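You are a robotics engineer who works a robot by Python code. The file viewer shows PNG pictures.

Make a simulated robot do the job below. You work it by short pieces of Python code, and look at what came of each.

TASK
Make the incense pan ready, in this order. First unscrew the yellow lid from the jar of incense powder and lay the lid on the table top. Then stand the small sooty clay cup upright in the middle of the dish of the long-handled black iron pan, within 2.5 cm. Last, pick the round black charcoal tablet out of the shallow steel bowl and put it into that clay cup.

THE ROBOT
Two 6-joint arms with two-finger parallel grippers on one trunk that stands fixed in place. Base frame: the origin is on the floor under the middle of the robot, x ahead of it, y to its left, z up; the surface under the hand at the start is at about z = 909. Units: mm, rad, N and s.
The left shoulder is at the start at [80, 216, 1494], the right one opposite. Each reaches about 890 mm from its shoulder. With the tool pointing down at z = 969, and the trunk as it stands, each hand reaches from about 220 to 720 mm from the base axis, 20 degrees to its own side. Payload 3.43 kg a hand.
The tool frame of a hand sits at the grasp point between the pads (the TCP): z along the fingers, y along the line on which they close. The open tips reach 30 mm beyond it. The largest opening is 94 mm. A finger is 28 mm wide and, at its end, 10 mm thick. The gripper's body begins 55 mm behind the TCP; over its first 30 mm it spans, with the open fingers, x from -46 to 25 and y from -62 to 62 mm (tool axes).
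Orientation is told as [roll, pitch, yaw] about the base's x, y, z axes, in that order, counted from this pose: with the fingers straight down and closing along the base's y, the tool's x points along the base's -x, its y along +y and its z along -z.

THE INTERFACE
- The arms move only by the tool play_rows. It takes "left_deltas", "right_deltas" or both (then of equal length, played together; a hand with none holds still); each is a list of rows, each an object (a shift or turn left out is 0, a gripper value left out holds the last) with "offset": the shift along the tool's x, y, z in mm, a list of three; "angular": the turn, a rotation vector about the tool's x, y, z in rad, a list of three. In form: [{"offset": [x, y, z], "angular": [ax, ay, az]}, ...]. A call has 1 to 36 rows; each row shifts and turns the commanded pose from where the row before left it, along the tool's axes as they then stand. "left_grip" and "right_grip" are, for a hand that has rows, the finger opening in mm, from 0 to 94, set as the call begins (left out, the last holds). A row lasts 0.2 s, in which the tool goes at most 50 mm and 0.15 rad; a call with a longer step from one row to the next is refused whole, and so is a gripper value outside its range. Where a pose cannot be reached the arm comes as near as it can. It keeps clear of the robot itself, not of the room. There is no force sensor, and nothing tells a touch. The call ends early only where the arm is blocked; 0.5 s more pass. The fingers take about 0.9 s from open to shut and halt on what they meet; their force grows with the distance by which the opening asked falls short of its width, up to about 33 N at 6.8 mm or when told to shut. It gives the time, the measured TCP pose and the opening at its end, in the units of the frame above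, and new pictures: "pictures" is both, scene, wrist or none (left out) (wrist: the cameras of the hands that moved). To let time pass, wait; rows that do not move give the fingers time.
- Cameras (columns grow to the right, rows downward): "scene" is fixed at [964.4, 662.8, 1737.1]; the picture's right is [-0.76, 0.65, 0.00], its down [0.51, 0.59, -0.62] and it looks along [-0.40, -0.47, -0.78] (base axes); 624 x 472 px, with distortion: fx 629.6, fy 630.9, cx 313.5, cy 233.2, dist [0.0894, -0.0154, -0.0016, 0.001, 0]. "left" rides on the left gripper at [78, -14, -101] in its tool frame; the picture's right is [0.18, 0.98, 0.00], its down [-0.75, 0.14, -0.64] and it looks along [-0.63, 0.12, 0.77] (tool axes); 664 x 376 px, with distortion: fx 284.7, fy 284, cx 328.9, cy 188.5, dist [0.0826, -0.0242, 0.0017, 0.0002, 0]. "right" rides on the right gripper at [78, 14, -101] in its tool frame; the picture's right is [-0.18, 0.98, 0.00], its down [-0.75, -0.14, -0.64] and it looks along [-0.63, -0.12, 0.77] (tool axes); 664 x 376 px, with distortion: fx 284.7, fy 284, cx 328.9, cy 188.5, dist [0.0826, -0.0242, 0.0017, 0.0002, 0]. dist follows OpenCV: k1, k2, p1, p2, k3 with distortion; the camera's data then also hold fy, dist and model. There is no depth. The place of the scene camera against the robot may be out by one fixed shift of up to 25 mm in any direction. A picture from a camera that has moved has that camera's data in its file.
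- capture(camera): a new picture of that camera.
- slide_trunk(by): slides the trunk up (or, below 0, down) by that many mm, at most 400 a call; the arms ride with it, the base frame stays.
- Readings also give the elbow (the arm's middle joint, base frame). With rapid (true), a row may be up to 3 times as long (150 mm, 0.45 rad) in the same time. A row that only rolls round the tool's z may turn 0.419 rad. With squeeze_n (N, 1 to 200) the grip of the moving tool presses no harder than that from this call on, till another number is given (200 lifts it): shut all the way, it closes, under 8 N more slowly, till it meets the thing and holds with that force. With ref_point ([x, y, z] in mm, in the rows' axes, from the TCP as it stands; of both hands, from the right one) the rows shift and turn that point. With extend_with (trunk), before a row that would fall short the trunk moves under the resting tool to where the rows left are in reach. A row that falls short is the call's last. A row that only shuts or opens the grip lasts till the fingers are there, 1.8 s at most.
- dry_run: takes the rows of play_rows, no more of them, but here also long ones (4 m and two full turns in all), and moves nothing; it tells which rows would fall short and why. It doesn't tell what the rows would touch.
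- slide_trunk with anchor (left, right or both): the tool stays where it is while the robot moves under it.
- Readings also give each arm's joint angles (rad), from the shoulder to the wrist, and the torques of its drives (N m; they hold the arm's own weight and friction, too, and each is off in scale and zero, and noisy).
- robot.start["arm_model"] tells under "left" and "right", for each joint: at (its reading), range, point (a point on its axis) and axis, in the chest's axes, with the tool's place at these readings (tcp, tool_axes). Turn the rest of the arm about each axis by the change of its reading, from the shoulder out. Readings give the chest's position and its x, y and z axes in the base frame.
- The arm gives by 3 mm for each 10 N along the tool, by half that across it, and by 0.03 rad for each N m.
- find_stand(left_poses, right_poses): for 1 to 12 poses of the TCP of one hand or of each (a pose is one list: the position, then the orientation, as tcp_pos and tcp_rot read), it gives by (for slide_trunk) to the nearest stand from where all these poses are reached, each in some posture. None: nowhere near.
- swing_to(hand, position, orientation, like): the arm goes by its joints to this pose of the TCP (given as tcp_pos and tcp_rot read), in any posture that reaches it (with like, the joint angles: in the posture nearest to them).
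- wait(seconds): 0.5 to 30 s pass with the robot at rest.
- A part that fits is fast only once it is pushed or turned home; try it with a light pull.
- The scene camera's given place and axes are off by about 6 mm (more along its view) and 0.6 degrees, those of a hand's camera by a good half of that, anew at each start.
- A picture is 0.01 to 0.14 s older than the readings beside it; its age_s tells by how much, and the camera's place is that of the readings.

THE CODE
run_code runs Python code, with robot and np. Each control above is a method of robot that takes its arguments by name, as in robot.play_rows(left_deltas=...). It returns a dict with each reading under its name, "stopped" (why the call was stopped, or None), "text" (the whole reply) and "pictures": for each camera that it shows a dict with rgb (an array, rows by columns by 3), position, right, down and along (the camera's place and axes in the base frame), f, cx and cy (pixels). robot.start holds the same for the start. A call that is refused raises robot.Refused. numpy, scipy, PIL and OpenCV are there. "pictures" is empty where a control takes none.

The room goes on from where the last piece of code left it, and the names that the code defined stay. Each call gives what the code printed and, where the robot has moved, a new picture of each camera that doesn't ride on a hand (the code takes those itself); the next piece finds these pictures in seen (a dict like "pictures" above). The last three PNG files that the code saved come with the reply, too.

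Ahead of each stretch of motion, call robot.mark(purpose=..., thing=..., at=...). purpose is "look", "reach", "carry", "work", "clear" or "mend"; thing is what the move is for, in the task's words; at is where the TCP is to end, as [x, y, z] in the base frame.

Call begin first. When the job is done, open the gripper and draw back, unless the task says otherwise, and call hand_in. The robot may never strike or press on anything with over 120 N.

Request:
begin()

```text
The code runs in /workdir/runs/start0.
t: 0.0
left_tcp_pos: [681.6, 216.8, 1170.8]
left_tcp_rot: [0.001, 0.0, -0.001]
left_opening: 94.1
left_joint angles: [0.0, 0.848, 0.0, 1.134, 0.0, -1.984, 0.0]
left_joint torques: [-1.3, 22.19, 0.67, 6.02, 0.0, -0.01, 0.25]
left_elbow: [375.9, 216.0, 1280.8]
right_tcp_pos: [635.7, -68.7, 1146.7]
right_tcp_rot: [-0.001, -0.001, -0.002]
right_opening: 94.0
right_joint angles: [-0.26, 0.737, 0.0, 1.276, 0.0, -2.011, 0.262]
right_joint torques: [-1.71, 12.64, 0.19, 7.55, 0.33, -0.1, -0.25]
right_elbow: [342.8, -144.3, 1250.6]
trunk travel left (down, up): [-826.0, 14.0]
chest position: [1.3, -0.5, 1494.3]
chest axes: [[1.0, -0.0002, -0.0003], [0.0002, 1.0, 0.0], [0.0003, 0.0, 1.0]]
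at 0 s; pictures: scene
```

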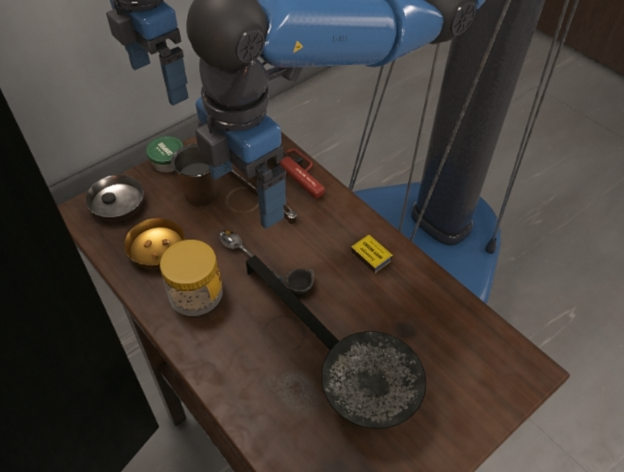

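```python
import numpy as np, cv2, json
from PIL import Image
print(robot.start.keys())
print(robot.start['arm_model'])
pics={}
for c in ['scene','left','right']:
    r=robot.capture(camera=c)
    p=r['pictures'][c]; pics[c]=p
    print(c,{k:v for k,v in p.items() if k!='rgb'})
    im=Image.fromarray(p['rgb']); s=2
    im.resize((im.width*s,im.height*s),Image.LANCZOS).save(f'{c}0.png')
```

```text
dict_keys(['stopped', 'text', 't', 'left_tcp_pos', 'left_tcp_rot', 'left_opening', 'left_joint angles', 'left_joint torques', 'left_elbow', 'right_tcp_pos', 'right_tcp_rot', 'right_opening', 'right_joint angles', 'right_joint torques', 'right_elbow', 'trunk travel left (down, up)', 'chest position', 'chest axes', 'pictures', 'arm_model'])
{'left': {'at': [0.00017, 0.84823, 0.0, 1.13534, 0.00035, -1.98374, 0.00052], 'range': [[-1.8675, 1.8675], [-1.15192, 2.16421], [0.0, 0.0], [0.03491, 2.56563], [-2.86234, 2.86234], [-2.00713, 2.00713], [-3.00197, 3.00197]], 'point': [[79.5, 215.6, 102.1], [79.5, 215.6, 0.2], [161.1, 215.6, -71.6], [375.9, 215.6, -211.6], [483.9, 215.6, -204.7], [681.6, 215.6, -118.0], [681.6, 215.6, -188.0]], 'axis': [[-0.0003, 0.0, 1.0], [0.0001, -1.0, 0.0], [0.0, 0.0, 0.0], [0.0001, -1.0, 0.0], [-0.9159, -0.0001, -0.4015], [0.0, -1.0, 0.0002], [-0.0002, 0.0002, 1.0]], 'slides': [False, False, False, False, False, False, False], 'tcp': [681.7, 215.6, -323.0], 'tool_axes': [[-1.0, -0.0004, -0.0002], [-0.0004, 1.0, -0.0002], [0.0002, -0.0002, -1.0]]}, 'right': {'at': [-0.26058, 0.73601, 0.0, 1.27531, 0.00017, -2.00992, 0.26128], 'range': [[-1.8675, 1.8675], [-1.15192, 2.16421], [0.0, 0.0], [0.03491, 2.56563], [-2.86234, 2.86234], [-2.00713, 2.00713], [-3.00197, 3.00197]], 'point': [[79.5, -215.7, 102.1], [79.5, -215.7, 0.2], [150.1, -196.9, -80.3], [341.2, -145.9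, -243.4], [445.3, -118.2, -233.6], [634.0, -67.9, -141.4], [634.1, -67.9, -211.4]], 'axis': [[0.0003, 0.0, -1.0], [0.2576, -0.9663, 0.0001], [0.0, 0.0, 0.0], [0.2576, -0.9663, 0.0001], [0.8739, 0.233, 0.4267], [0.2577, -0.9662, -0.0001], [0.0016, 0.0006, -1.0]], 'slides': [False, False, False, False, False, False, False], 'tcp': [634.3, -67.8, -346.4], 'tool_axes': [[-1.0, 0.0007, -0.0016], [0.0007, 1.0, 0.0006], [0.0016, 0.0006, -1.0]]}}
scene {'position': array([ 964.4,  662.8, 1737.1]), 'right': array([-0.7606,  0.6492,  0.    ]), 'down': array([ 0.5075,  0.5946, -0.6236]), 'along': array([-0.4048, -0.4744, -0.7817]), 'f': 629.6, 'cx': 313.5, 'cy': 233.2, 'fy': 630.9, 'dist': array([ 0.0894, -0.0154, -0.0016,  0.001 ,  0.    ]), 'model': 'radial', 'age_s': 0.091}
left {'position': array([ 605.8,  201.5, 1271.5]), 'right': array([-1.843e-01,  9.829e-01, -8.000e-04]), 'down': array([0.7534, 0.1417, 0.6421]), 'along': array([ 0.6312,  0.1178, -0.7666]), 'f': 284.7, 'cx': 328.9, 'cy': 188.5, 'fy': 284.0, 'dist': array([ 0.0826, -0.0242,  0.0017,  0.0002,  0.    ]), 'model': 'radial', 'age_s': 0.091}
right {'position': array([ 558.3,  -53.6, 1247.6]), 'right': array([ 1.857e-01,  9.826e-01, -4.000e-04]), 'down': array([ 0.7529, -0.1419,  0.6427]), 'along': array([ 0.6314, -0.1196, -0.7662]), 'f': 284.7, 'cx': 328.9, 'cy': 188.5, 'fy': 284.0, 'dist': array([ 0.0826, -0.0242,  0.0017,  0.0002,  0.    ]), 'model': 'radial', 'age_s': 0.086}
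at 0 s; pictures: scene0.png, left0.png, right0.png
```

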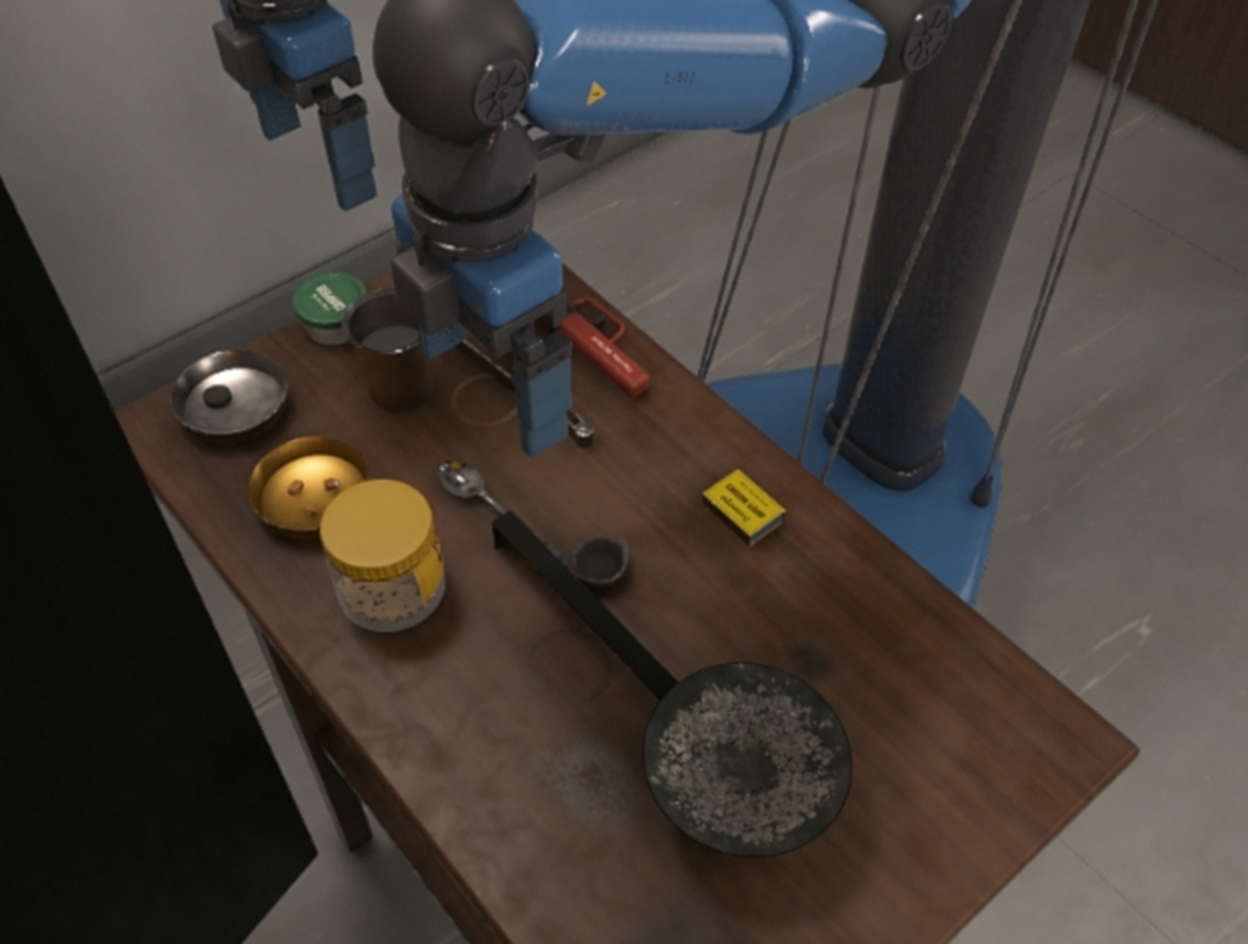

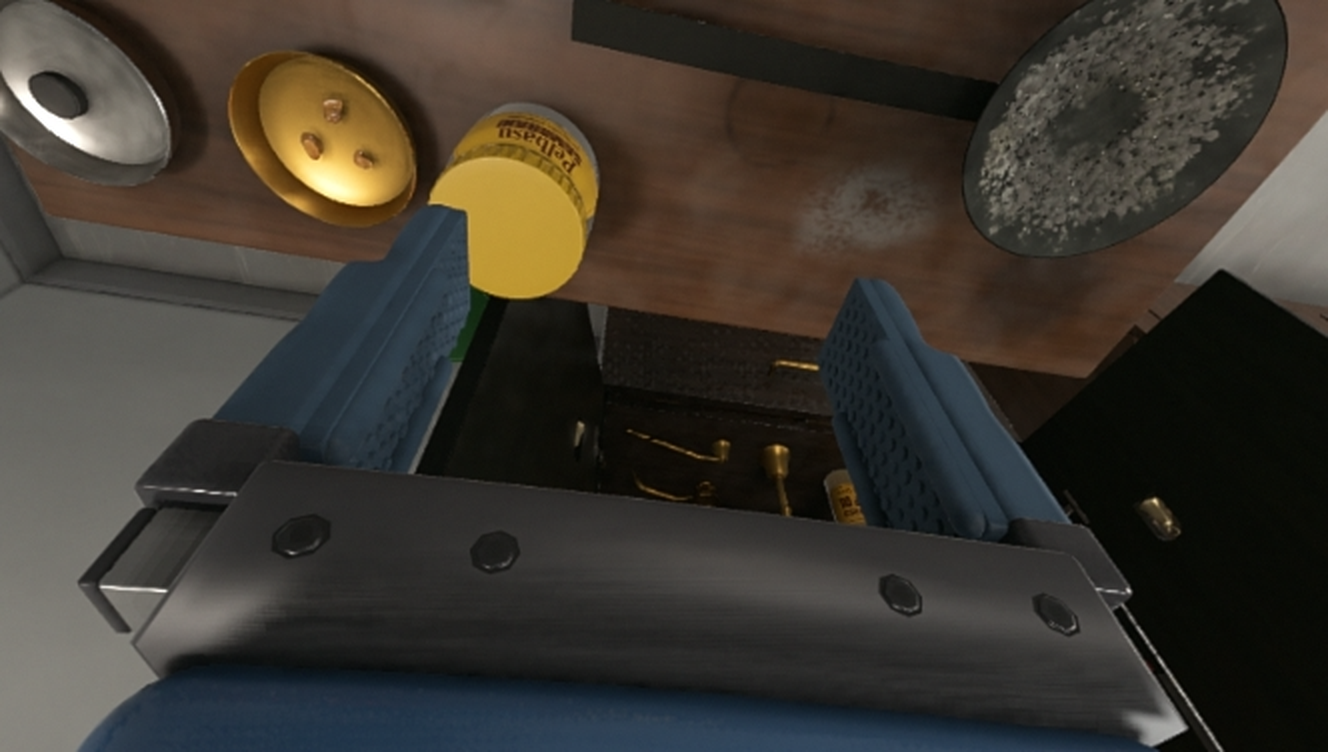

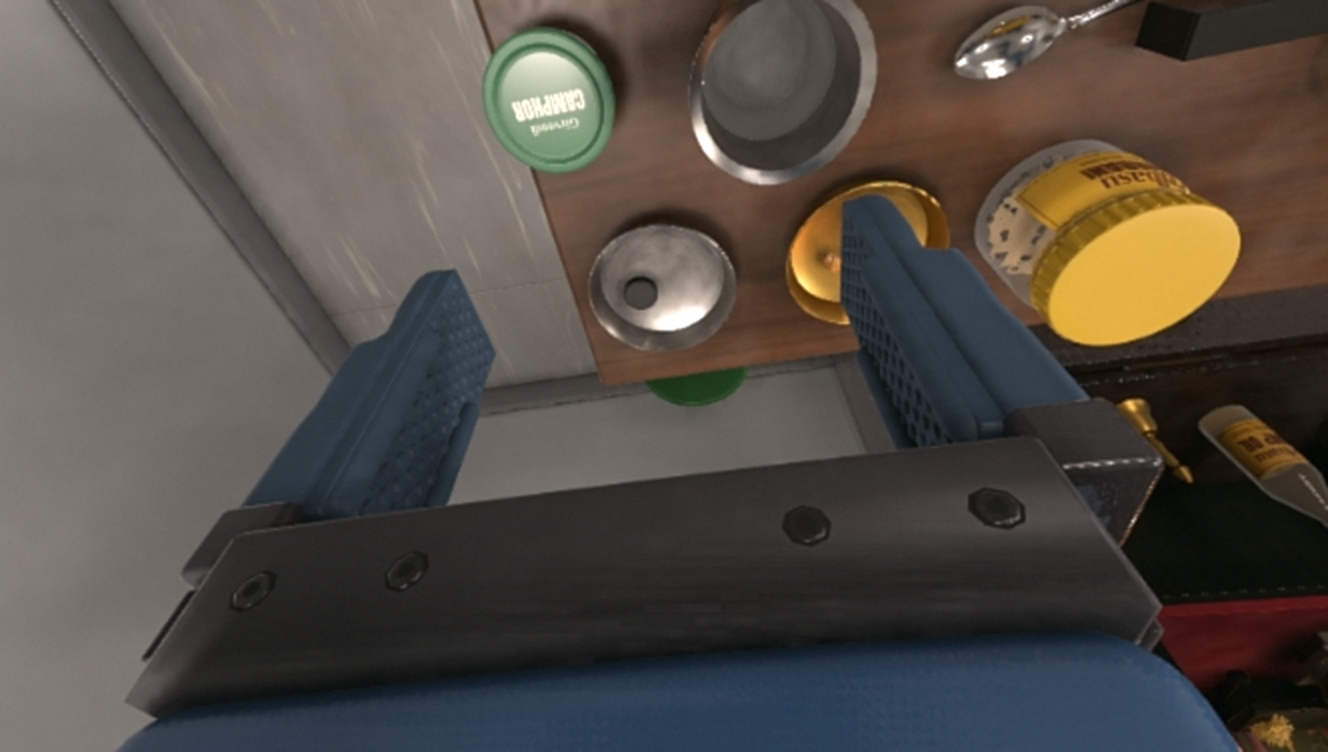

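```python
from scipy.spatial.transform import Rotation as Rot
from scipy.optimize import least_squares
def K(p): return np.array([[p['f'],0,p['cx']],[0,p['fy'],p['cy']],[0,0,1.]])
def Rc(p): 
    M=np.array([p['right'],p['down'],p['along']],float)
    U,_,Vt=np.linalg.svd(M); return U@Vt
def ray(p,u,v):
    n=cv2.undistortPoints(np.array([[[u,v]]],float),K(p),np.array(p['dist']))[0,0]
    d=Rc(p).T@np.array([n[0],n[1],1.]); return d/np.linalg.norm(d)
def onz(p,u,v,z):
    d=ray(p,u,v); o=np.array(p['position'],float); return o+d*(z-o[2])/d[2]
def proj(p,X):
    X=np.atleast_2d(np.array(X,float)); Y=(X-np.array(p['position']))@Rc(p).T
    uv,_=cv2.projectPoints(Y,np.zeros(3),np.zeros(3),K(p),np.array(p['dist'])); return uv[:,0]
def tri(obs):
    A=np.zeros((3,3));b=np.zeros(3)
    for p,u,v in obs:
        d=ray(p,u,v);M=np.eye(3)-np.outer(d,d);A+=M;b+=M@np.array(p['position'])
    X=np.linalg.solve(A,b)
    return X,[np.round(proj(p,X)[0]-[u,v],1) for p,u,v in obs]
def crop(p,box,s,name,gain=1.0,gamma=1.0,curves=None,grid=10):
    from PIL import ImageDraw
    a=p['rgb'].astype(float)/255
    a=np.clip(a*gain,0,1)**gamma
    im=Image.fromarray((a*255).astype(np.uint8)).crop(box)
    im=im.resize((im.width*s,im.height*s),Image.BICUBIC)
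    d=ImageDraw.Draw(im)
    if grid:
        for x in range((box[0]//grid+1)*grid,box[2],grid):
            X=(x-box[0]+.5)*s; d.line([(X,0),(X,6)],fill=(0,255,255)); 
            if x%(2*grid)==0: d.text((X-8,7),str(x),fill=(0,255,255))
        for y in range((box[1]//grid+1)*grid,box[3],grid):
            Y=(y-box[1]+.5)*s; d.line([(0,Y),(6,Y)],fill=(0,255,255)); 
            if y%(2*grid)==0: d.text((8,Y-5),str(y),fill=(0,255,255))
    for c in curves or []:
        uv=proj(p,c)
        for u,v in uv:
            X=(u-box[0]+.5)*s;Y=(v-box[1]+.5)*s
            d.ellipse([X-1,Y-1,X+1,Y+1],fill=(255,0,0))
    im.save(name)
def circ(c,r,n=48):
    t=np.linspace(0,2*np.pi,n,endpoint=False)
    return np.array(c,float)+r*np.stack([np.cos(t),np.sin(t),0*t],1)
S0,L0,R0=pics['scene'],pics['left'],pics['right']
crop(S0,(70,120,250,330),5,'a.png',gamma=0.8)
crop(S0,(200,210,440,440),5,'b.png',gamma=0.65)
crop(R0,(280,50,640,200),4,'c.png',gamma=0.8)
```

```text
at 0 s; pictures: a.png, b.png, c.png
```

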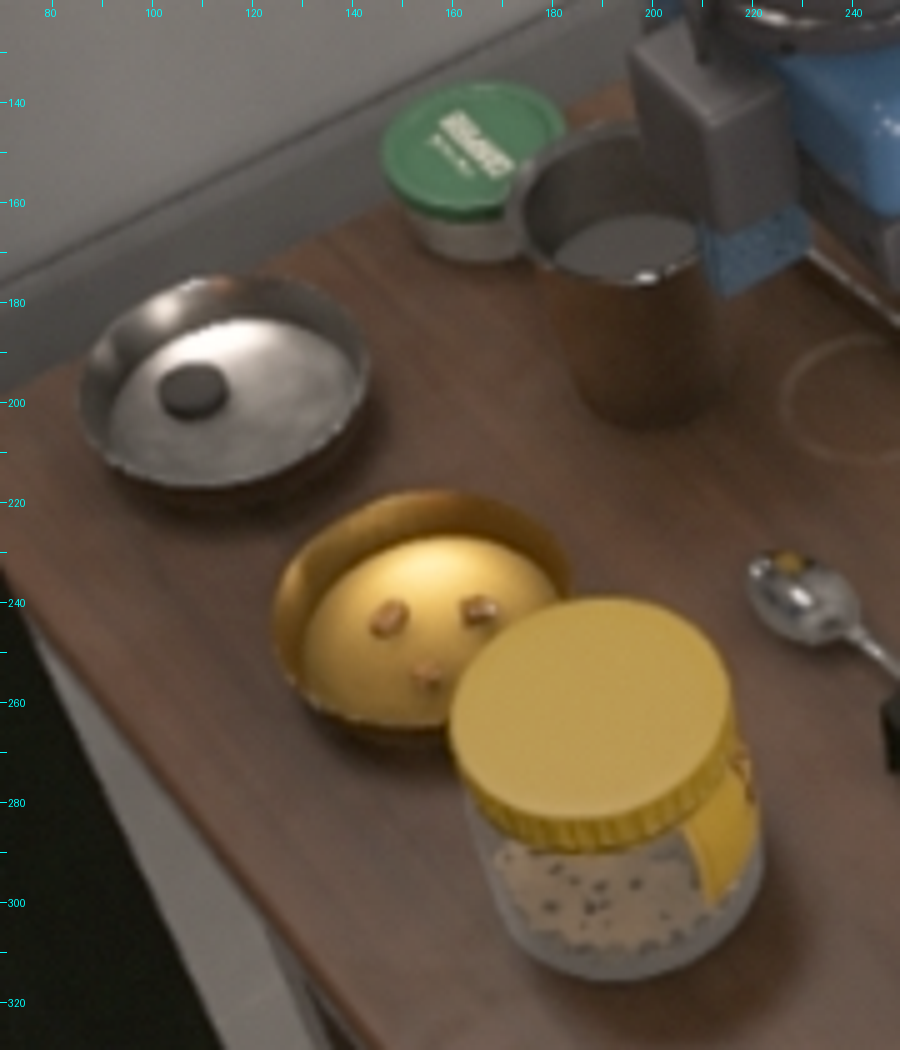

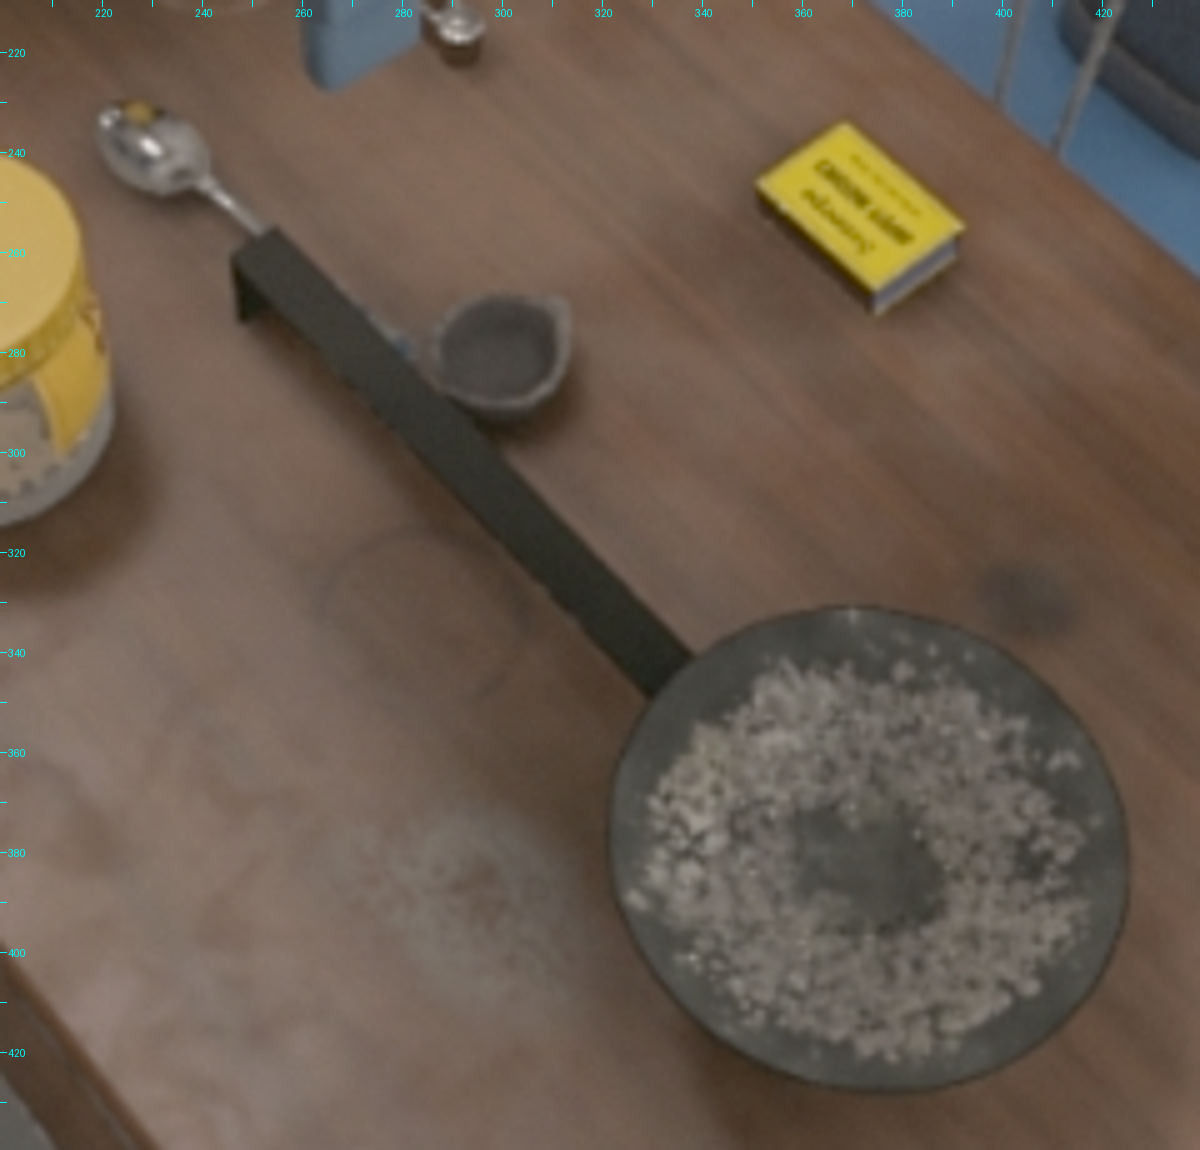

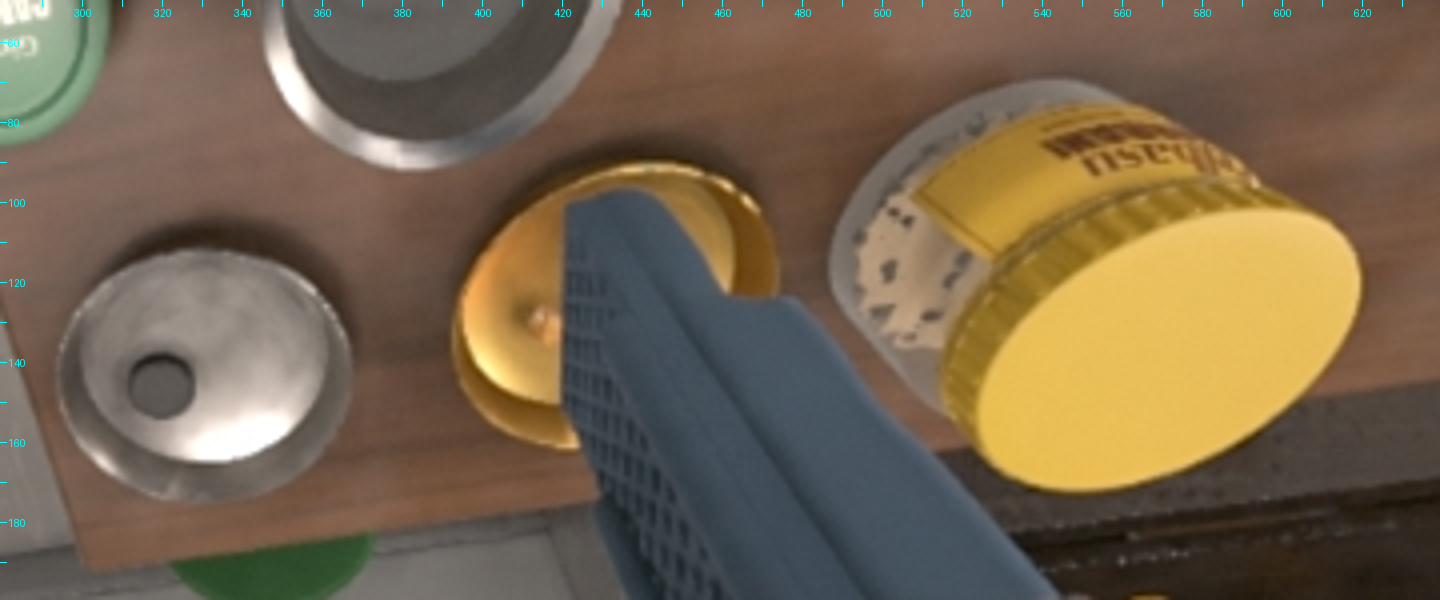

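```python
crop(L0,(0,0,330,170),4,'a.png',gamma=0.8)
crop(L0,(330,0,664,200),4,'b.png',gamma=0.65)
crop(S0,(270,250,330,310),14,'c.png',gamma=0.6,grid=5)
```

```text
at 0 s; pictures: a.png, b.png, c.png
```

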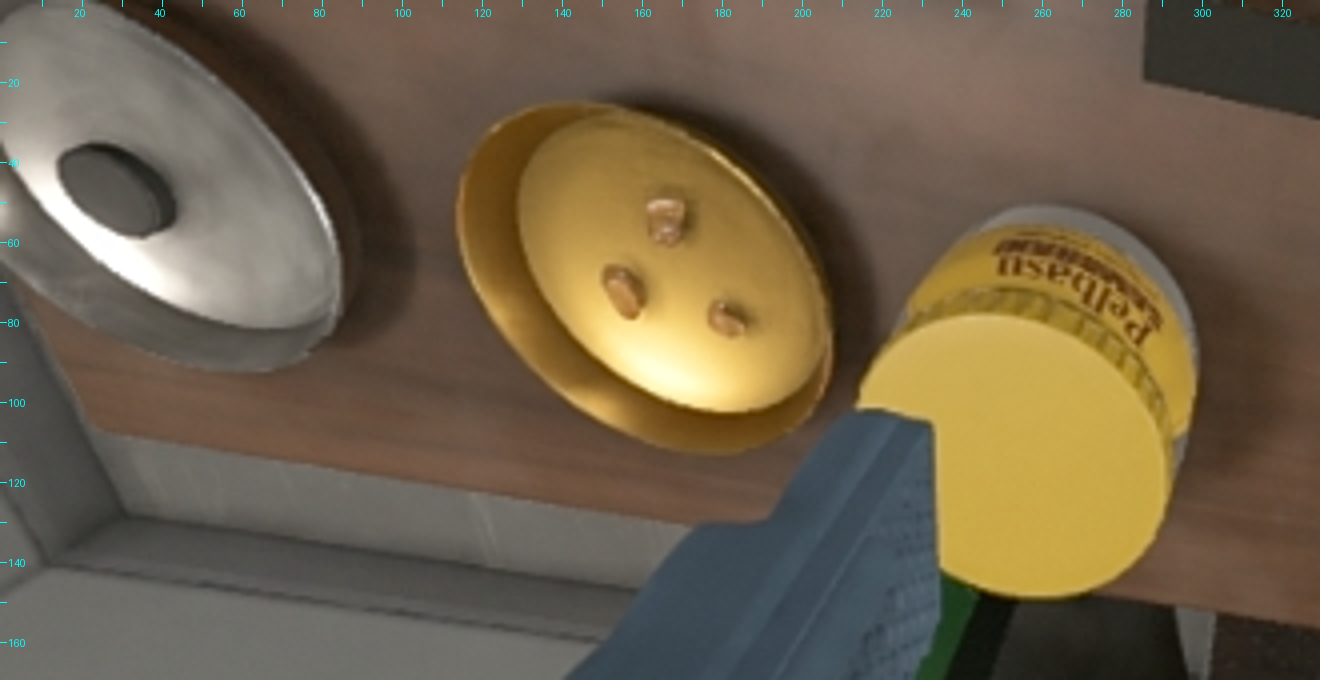

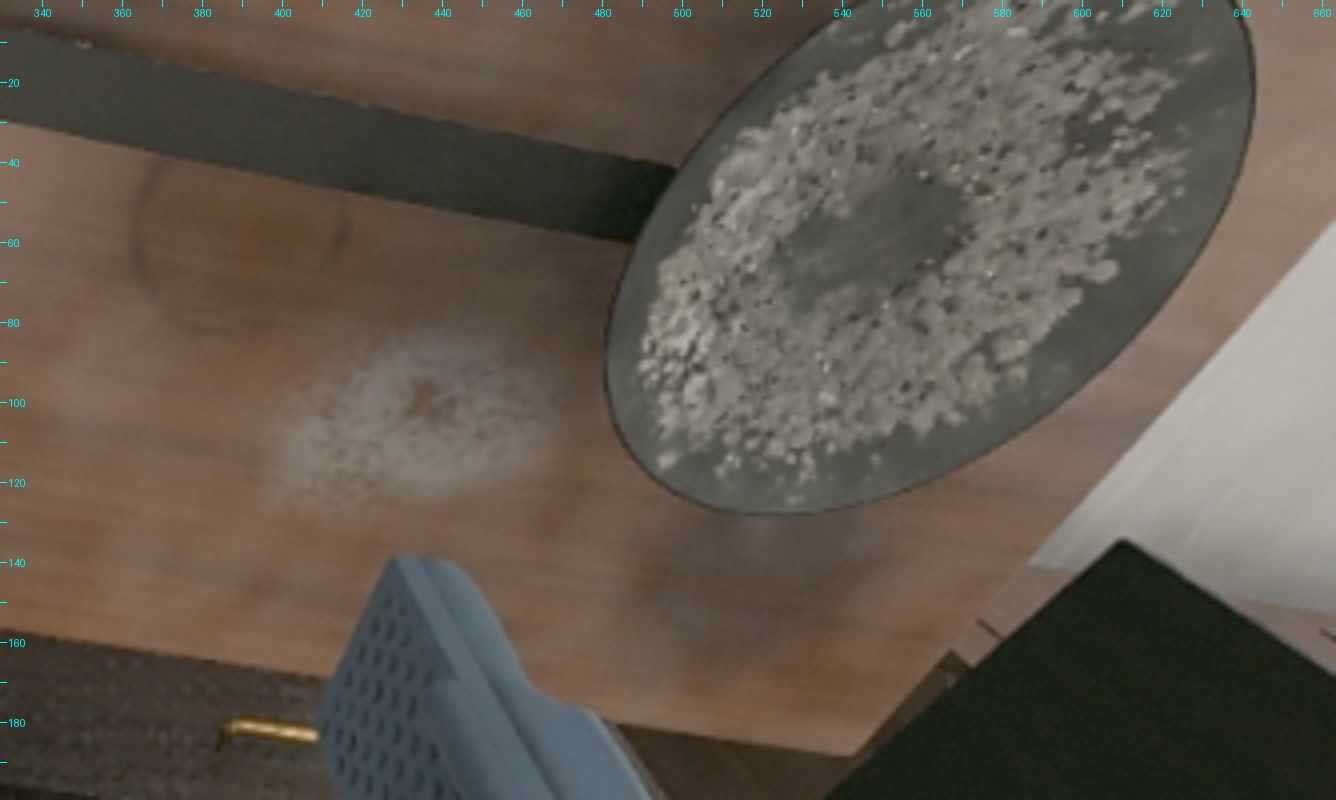

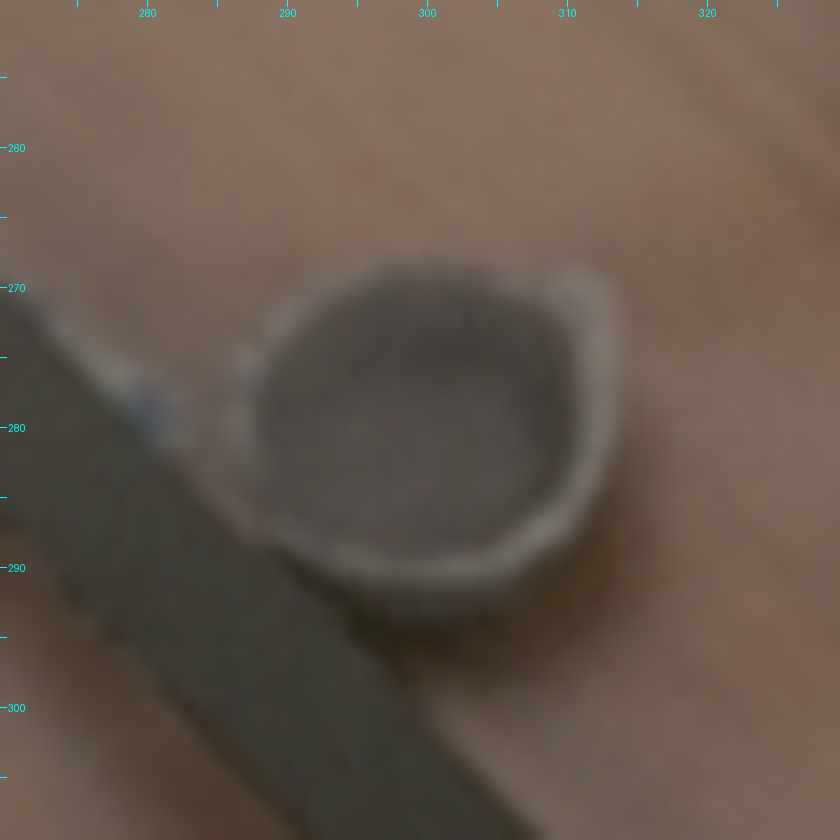

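```python
def cp(pts,box,s): return np.array(pts,float)/s-0.5+np.array(box[:2])
def fitc(obs,x0,fixz=None,verbose=True,fixr=None):
    rays=[(np.array(p['position'],float),np.array([ray(p,u,v) for u,v in pts])) for p,pts in obs]
    def res(x):
        z=x[2] if fixz is None else fixz
        r=x[3] if fixr is None else fixr
        out=[]
        for o,d in rays:
            P=o+d*((z-o[2])/d[:,2])[:,None]
            out.append(np.hypot(P[:,0]-x[0],P[:,1]-x[1])-r)
        return np.concatenate(out)
    s=least_squares(res,x0); x=s.x.copy()
    if fixz is not None: x[2]=fixz
    if fixr is not None: x[3]=fixr
    if verbose: print(np.round(x,1),'rms',np.round(np.sqrt(np.mean(s.fun**2)),2))
    return x
lidS=cp([(450,720),(470,665),(520,620),(600,598),(660,605),(710,640),(731,690),(715,750),(660,797),(580,817),(510,805),(465,770)],(70,120),5)
lidL=cp([(862,392),(900,345),(950,318),(990,313),(1050,325),(1110,365),(1150,420),(1167,480),(1160,540),(1120,582),(1050,598),(990,590)],(0,0),4)
lidR=cp([(976,410),(1000,340),(1060,280),(1150,230),(1250,209),(1320,220),(1358,265),(1350,330),(1290,405),(1200,465),(1090,491),(1010,475)],(280,50),4)
print('lid');x0=[720,130,1000,40]
lid=fitc([(L0,lidL),(R0,lidR)],x0); fitc([(L0,lidL),(R0,lidR),(S0,lidS)],x0)
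for p,q in [(L0,lidL),(R0,lidR),(S0,lidS)]: fitc([(p,q)],x0,fixz=lid[2])
print('steel bowl rim')
sbS=cp([(80,400),(100,340),(160,292),(230,275),(310,290),(360,335),(369,375),(340,435),(280,474),(200,487),(130,473),(92,440)],(70,120),5)
sbL=cp([(110,0),(200,62),(280,140),(330,215),(342,280),(325,345),(260,371),(170,360),(80,320),(10,265)],(0,0),4)
sbR=cp([(58,380),(75,315),(130,265),(200,249),(280,267),(335,315),(352,370),(330,440),(270,487),(200,501),(120,480),(72,430)],(280,50),4)
x0=[720,-100,930,45]
sb=fitc([(L0,sbL),(R0,sbR)],x0)
for p,q in [(L0,sbL),(R0,sbR),(S0,sbS)]: fitc([(p,q)],x0,fixz=sb[2])
print('brass rim')
bL=cp([(457,210),(480,140),(540,105),(600,103),(690,130),(770,195),(820,275),(833,350),(805,420),(720,453),(630,435),(530,365),(475,285)],(0,0),4)
bR=cp([(452,330),(470,255),(530,198),(600,167),(670,161),(740,185),(772,235),(779,280),(560,447),(500,425),(465,385)],(280,50),4)
bS=cp([(272,620),(290,560),(350,510),(430,490),(510,505),(560,550),(285,675),(340,715),(410,728)],(70,120),5)
bb=fitc([(L0,bL),(R0,bR)],[720,20,930,45])
for p,q in [(L0,bL),(R0,bR),(S0,bS)]: fitc([(p,q)],x0,fixz=bb[2])
print('tablet',tri([(L0,*cp([(108,193)],(0,0),4)[0]),(R0,*cp([(161,389)],(280,50),4)[0])]))
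print('table corner',tri([(L0,*cp([(92,428)],(0,0),4)[0]),(R0,*cp([(85,571)],(280,50),4)[0])]))
print('pan rim')
pS=cp([(609,850),(625,745),(690,660),(780,613),(860,605),(980,632),(1080,715),(1129,850),(1105,980),(1020,1062),(890,1094),(760,1065),(660,985)],(200,210),5)
pL=cp([(605,370),(625,265),(680,165),(760,70),(835,5),(1235,5),(1254,90),(1230,200),(1160,315),(1050,415),(900,493),(770,514),(680,495),(625,445)],(330,0),4)
pan=fitc([(L0,pL),(S0,pS)],[620,440,950,75])
```

```text
lid
[752.2 149.7 992.6  39.5] rms 1.3
[ 750.1  143.  1000.4   39.9] rms 4.57
[753.7 149.  992.6  39.6] rms 0.68
[750.7 150.1 992.6  39.7] rms 0.56
[751.2 130.8 992.6  40. ] rms 0.39
steel bowl rim
[749.1 -87.7 934.1  47.2] rms 1.53
[750.8 -88.1 934.1  47.8] rms 0.53
[747.2 -87.3 934.1  46.5] rms 0.26
[ 752.5 -106.4  934.1   48.2] rms 1.16
brass rim
[749.9  37.8 932.   47.9] rms 1.58
[751.7  37.4 932.   47.8] rms 0.37
[747.3  37.6 932.   47.5] rms 0.78
[ 4.3229860e+05 -9.3422970e+05  9.3200000e+02  1.0290885e+06] rms 27.24
tablet (array([ 756.02661724, -103.60560344,  920.67254196]), [array([ 0.4, -1.7]), array([-0. ,  1.4])])
table corner (array([ 840.41911054, -152.45141641,  907.20701364]), [array([ 0.5, -1.3]), array([-0.1,  1.1])])
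pan rim
[661.3 434.  972.5  67.6] rms 2.85
at 0 s; pictures: none, as the robot has not moved
```

```python
def adj(p,d):
    q=dict(p); R=Rot.from_rotvec(d[3:6]).as_matrix()
    q['position']=np.array(p['position'],float)+d[:3]
    M=Rc(p)@R.T
    q['right'],q['down'],q['along']=M
    return q
def rays_(p,pts):
    n=cv2.undistortPoints(np.array(pts,float).reshape(-1,1,2),K(p),np.array(p['dist']))[:,0]
    d=np.c_[n,np.ones(len(n))]@Rc(p); return d/np.linalg.norm(d,axis=1)[:,None]
circles={'lid':([752,149,992,40],{'S':lidS,'L':lidL,'R':lidR}),
 'sb':([749,-88,934,47],{'S':sbS,'L':sbL,'R':sbR}),
 'bb':([749,38,932,47],{'S':bS,'L':bL,'R':bR}),
 'pan':([661,440,950,70],{'S':pS,'L':pL})}
one=lambda pt,box,s: cp([pt],box,s)[0]
points={'tab':([756,-103,920],{'L':one((108,193),(0,0),4),'R':one((161,389),(280,50),4),'S':one((193,388),(70,120),5)}),
 'corner':([840,-152,909],{'L':one((92,428),(0,0),4),'R':one((85,571),(280,50),4),'S':one((113,411),(0,0),2)}),
 'r1':([740,30,915],{'L':one((666,220),(0,0),4),'S':one((480,610),(70,120),5)}),
 'r2':([760,30,915],{'L':one((624,292),(0,0),4),'S':one((390,618),(70,120),5)}),
 'r3':([760,50,915],{'L':one((728,318),(0,0),4),'S':one((428,675),(70,120),5)}),
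 'ash':([730,360,909],{'L':one((425,400),(330,0),4),'S':one((475,880),(200,210),5)}),
 'hend':([650,170,950],{'L':one((1143,78),(0,0),4),'S':one((232,260),(200,210),5),'R':one((1184,59),(0,0),2)}),
}
cams={'S':S0,'L':L0,'R':R0}
def ba():
    cn=list(circles);pn=list(points)
    x0=np.concatenate([np.zeros(18)]+[circles[c][0] for c in cn]+[points[c][0] for c in pn]).astype(float)
    def un(x):
        C={k:adj(cams[k],x[6*i:6*i+6]) for i,k in enumerate('SLR')}
        return C,{c:x[18+4*i:22+4*i] for i,c in enumerate(cn)},{c:x[18+4*len(cn)+3*i:21+4*len(cn)+3*i] for i,c in enumerate(pn)}
    def res(x):
        C,ci,po=un(x); out=[x[0:3]/14,x[3:6]/0.007,x[6:9]/2,x[9:12]/0.004,x[12:15]/2,x[15:18]/0.004]
        for c in cn:
            for k,pts in circles[c][1].items():
                o=C[k]['position'];d=rays_(C[k],pts);P=o+d*((ci[c][2]-o[2])/d[:,2])[:,None]
                out.append((np.hypot(P[:,0]-ci[c][0],P[:,1]-ci[c][1])-ci[c][3])/1.0)
        for c in pn:
            for k,uv in points[c][1].items(): out.append((proj(C[k],po[c])[0]-uv)/0.8)
        out.append([(po['corner'][2]-909)/2,(po['ash'][2]-909)/2])
        return np.concatenate(out)
    s=least_squares(res,x0,loss='soft_l1',x_scale='jac')
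    print('rms',np.sqrt(np.mean(s.fun**2))); print(np.round(s.x[:18].reshape(3,6),4))
    C,ci,po=un(s.x)
    for k,v in {**ci,**po}.items(): print(k,np.round(v,1))
    for c in pn: print(c,{k:np.round(proj(C[k],po[c])[0]-uv,1) for k,uv in points[c][1].items()})
    return s.x,C,ci,po
np.set_printoptions(suppress=True,linewidth=160)
xb,C,ci,po=ba()
```

```text
rms 0.7387683994176306
[[ 2.2642  6.3679 -5.4011  0.0093  0.01    0.0037]
 [-0.6802 -0.0473 -1.0861  0.0035  0.0019 -0.0012]
 [ 0.6271 -0.0711  0.602  -0.0004 -0.0001 -0.0006]]
lid [751.  149.8 993.6  39.4]
sb [751.  -88.2 929.3  47.5]
bb [750.4  38.  929.4  48. ]
pan [658.3 443.2 963.4  69. ]
tab [ 756.9 -104.5  917.1]
corner [ 836.3 -147.8  910.2]
r1 [734.3  38.4 914.6]
r2 [758.   22.3 913.8]
r3 [760.4  49.9 912.8]
ash [729.3 366.4 908.4]
hend [667.6 170.7 941.4]
tab {'L': array([0.4, 0.2]), 'R': array([-0.3, -0.1]), 'S': array([ 0.1, -1. ])}
corner {'L': array([-0.7, -0.5]), 'R': array([ 2.2, -0.6]), 'S': array([-2.6,  1.2])}
r1 {'L': array([ 0.2, -0.1]), 'S': array([-0.3, -0.2])}
r2 {'L': array([ 0.1, -0.1]), 'S': array([-0.2, -0.1])}
r3 {'L': array([-0.1,  0. ]), 'S': array([0.1, 0.1])}
ash {'L': array([-0.3,  0.4]), 'S': array([ 0.6, -0.1])}
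hend {'L': array([0.5, 0. ]), 'S': array([-0.2, -0.5]), 'R': array([-0.2,  0. ])}
at 0 s; pictures: none, as the robot has not moved
```

```python
Sc,Lc,Rcam=C['S'],C['L'],C['R']
cupS=cp([(237,420),(262,335),(330,285),(420,262),(500,272),(615,400),(605,480),(560,545),(480,580),(400,583),(310,565),(250,510)],(270,250),14)
for z in (920,925,930,935,940): fitc([(Sc,cupS)],[600,240,930,25],fixz=z)
print('spout',onz(Sc,*one((600,270),(270,250),14),930))
# jar base
jR=cp([(830,270),(850,205),(900,145),(980,97),(1060,80),(1120,92)],(280,50),4)
jL=cp([(990,215),(1040,205),(1100,216),(1160,262),(1192,325)],(0,0),4)
jS=cp([(505,915),(545,960),(610,981),(690,962),(745,915),(763,865)],(70,120),5)
fitc([(Rcam,jR),(Lc,jL),(Sc,jS)],[751,150,912,40])
lR=cp([(945,375),(965,305),(1020,250),(1110,200),(1200,178),(1250,180)],(280,50),4)
lL=cp([(930,303),(990,288),(1060,297),(1125,340),(1165,395)],(0,0),4)
lS=cp([(480,815),(530,845),(590,852),(660,833),(710,795)],(70,120),5)
fitc([(Rcam,lR),(Lc,lL),(Sc,lS)],[751,150,980,40])
def S2(u,v,z): return np.round(onz(Sc,u/2-.25,v/2-.25,z),0)
for n,u,v,z in [('tbl corner near left',1137,748,909),('tbl edge near',620,320,909),('tbl edge far',500,940,909),('tbl left',950,940,909),('spoon tip',440,465,915),('spoon end',565,558,912),('match',742,505,922),('tongs end',582,430,915),('lighter',640,385,920),('lighter2',570,320,920),('tumbler base',398,385,909),('green',328,298,950),('handle at pan',668,688,950),('handle end',512,512,941),('ring',485,400,909)]:
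    print(n,S2(u,v,z))
tR=cp([(690,100),(705,150),(760,184),(820,170),(865,115),(877,60),(860,10),(700,50)],(0,0),2)
tS=cp([(507,215),(520,170),(570,132),(620,122),(530,255),(590,280),(650,283),(700,265)],(70,120),5)
fitc([(Rcam,tR),(Sc,tS)],[640,-20,1000,40])
crop(Sc,(70,120,250,330),5,'a.png',gamma=0.8,curves=[circ([751,149.8,993.6],39.4),circ([751,149.8,909],40),circ([751,-88.2,929.3],47.5),circ([756.9,-104.5,917],11,16)])
```

```text
[616.4 239.7 920.   21.7] rms 0.47
[618.5 242.4 925.   21.6] rms 0.46
[620.7 245.  930.   21.5] rms 0.46
[622.8 247.7 935.   21.3] rms 0.46
[625.  250.3 940.   21.2] rms 0.45
spout [592.5363738  241.66345743 930.        ]
[750.6 150.  911.3  41.1] rms 0.58
[750.9 149.5 977.5  40.1] rms 0.56
tbl corner near left [422. 597. 909.]
tbl edge near [428.  40. 909.]
tbl edge far [846. 418. 909.]
tbl left [625. 601. 909.]
spoon tip [656.  79. 915.]
spoon end [633. 216. 912.]
match [496. 273. 922.]
tongs end [541. 125. 915.]
lighter [473. 120. 920.]
lighter2 [471.  20. 920.]
tumbler base [630. -22. 909.]
green [ 636. -111.  950.]
handle at pan [661. 369. 950.]
handle end [650. 172. 941.]
ring [582.  41. 909.]
[629.5 -16.4 992.   37.6] rms 0.87
at 0 s; pictures: a.png
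```

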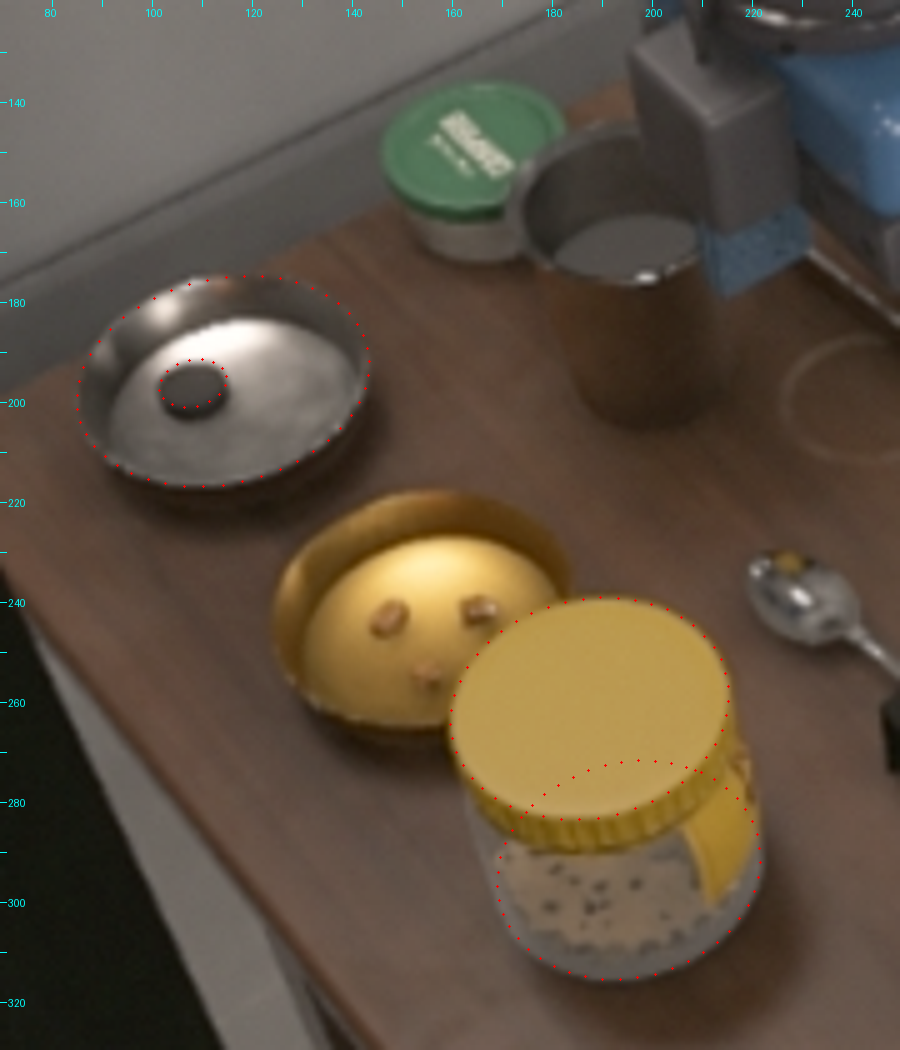

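```python
R_DOWN=np.diag([-1.,1,-1])
def rpy2R(r): return Rot.from_euler('xyz',r).as_matrix()@R_DOWN
def R2rpy(R): return Rot.from_matrix(R@R_DOWN.T).as_euler('xyz')
st=robot.start
def T(st,h): return np.array(st[h+'_tcp_pos'],float),rpy2R(st[h+'_tcp_rot'])
def boxpts(lo,hi,n=12):
    P=[]
    for ax in range(3):
        o=[a for a in range(3) if a!=ax]
        for a in (lo[o[0]],hi[o[0]]):
            for b in (lo[o[1]],hi[o[1]]):
                for t in np.linspace(lo[ax],hi[ax],n):
                    q=[0,0,0];q[ax]=t;q[o[0]]=a;q[o[1]]=b;P.append(q)
    return np.array(P,float)
def W(pose,P): return pose[0]+np.array(P,float)@pose[1].T
cur=[]
for h,sy in (('left',-14),('right',14)):
    ps=T(st,h)
    cur+= [W(ps,boxpts([-46,-62,-85],[25,62,-55])),W(ps,boxpts([-14,47,0],[14,57,30],6)),W(ps,boxpts([-14,-57,0],[14,-47,30],6)),W(ps,[[78,sy,-101]]),W(ps,[[0,0,-205]])]
crop(Sc,(170,0,330,240),5,'a.png',gamma=0.6,curves=cur)
crop(Sc,(90,0,220,120),7,'b.png',gamma=0.6,curves=cur)
crop(Sc,(240,40,320,110),12,'c.png',gamma=0.6,curves=cur,grid=5)
```

```text
at 0 s; pictures: a.png, b.png, c.png
```

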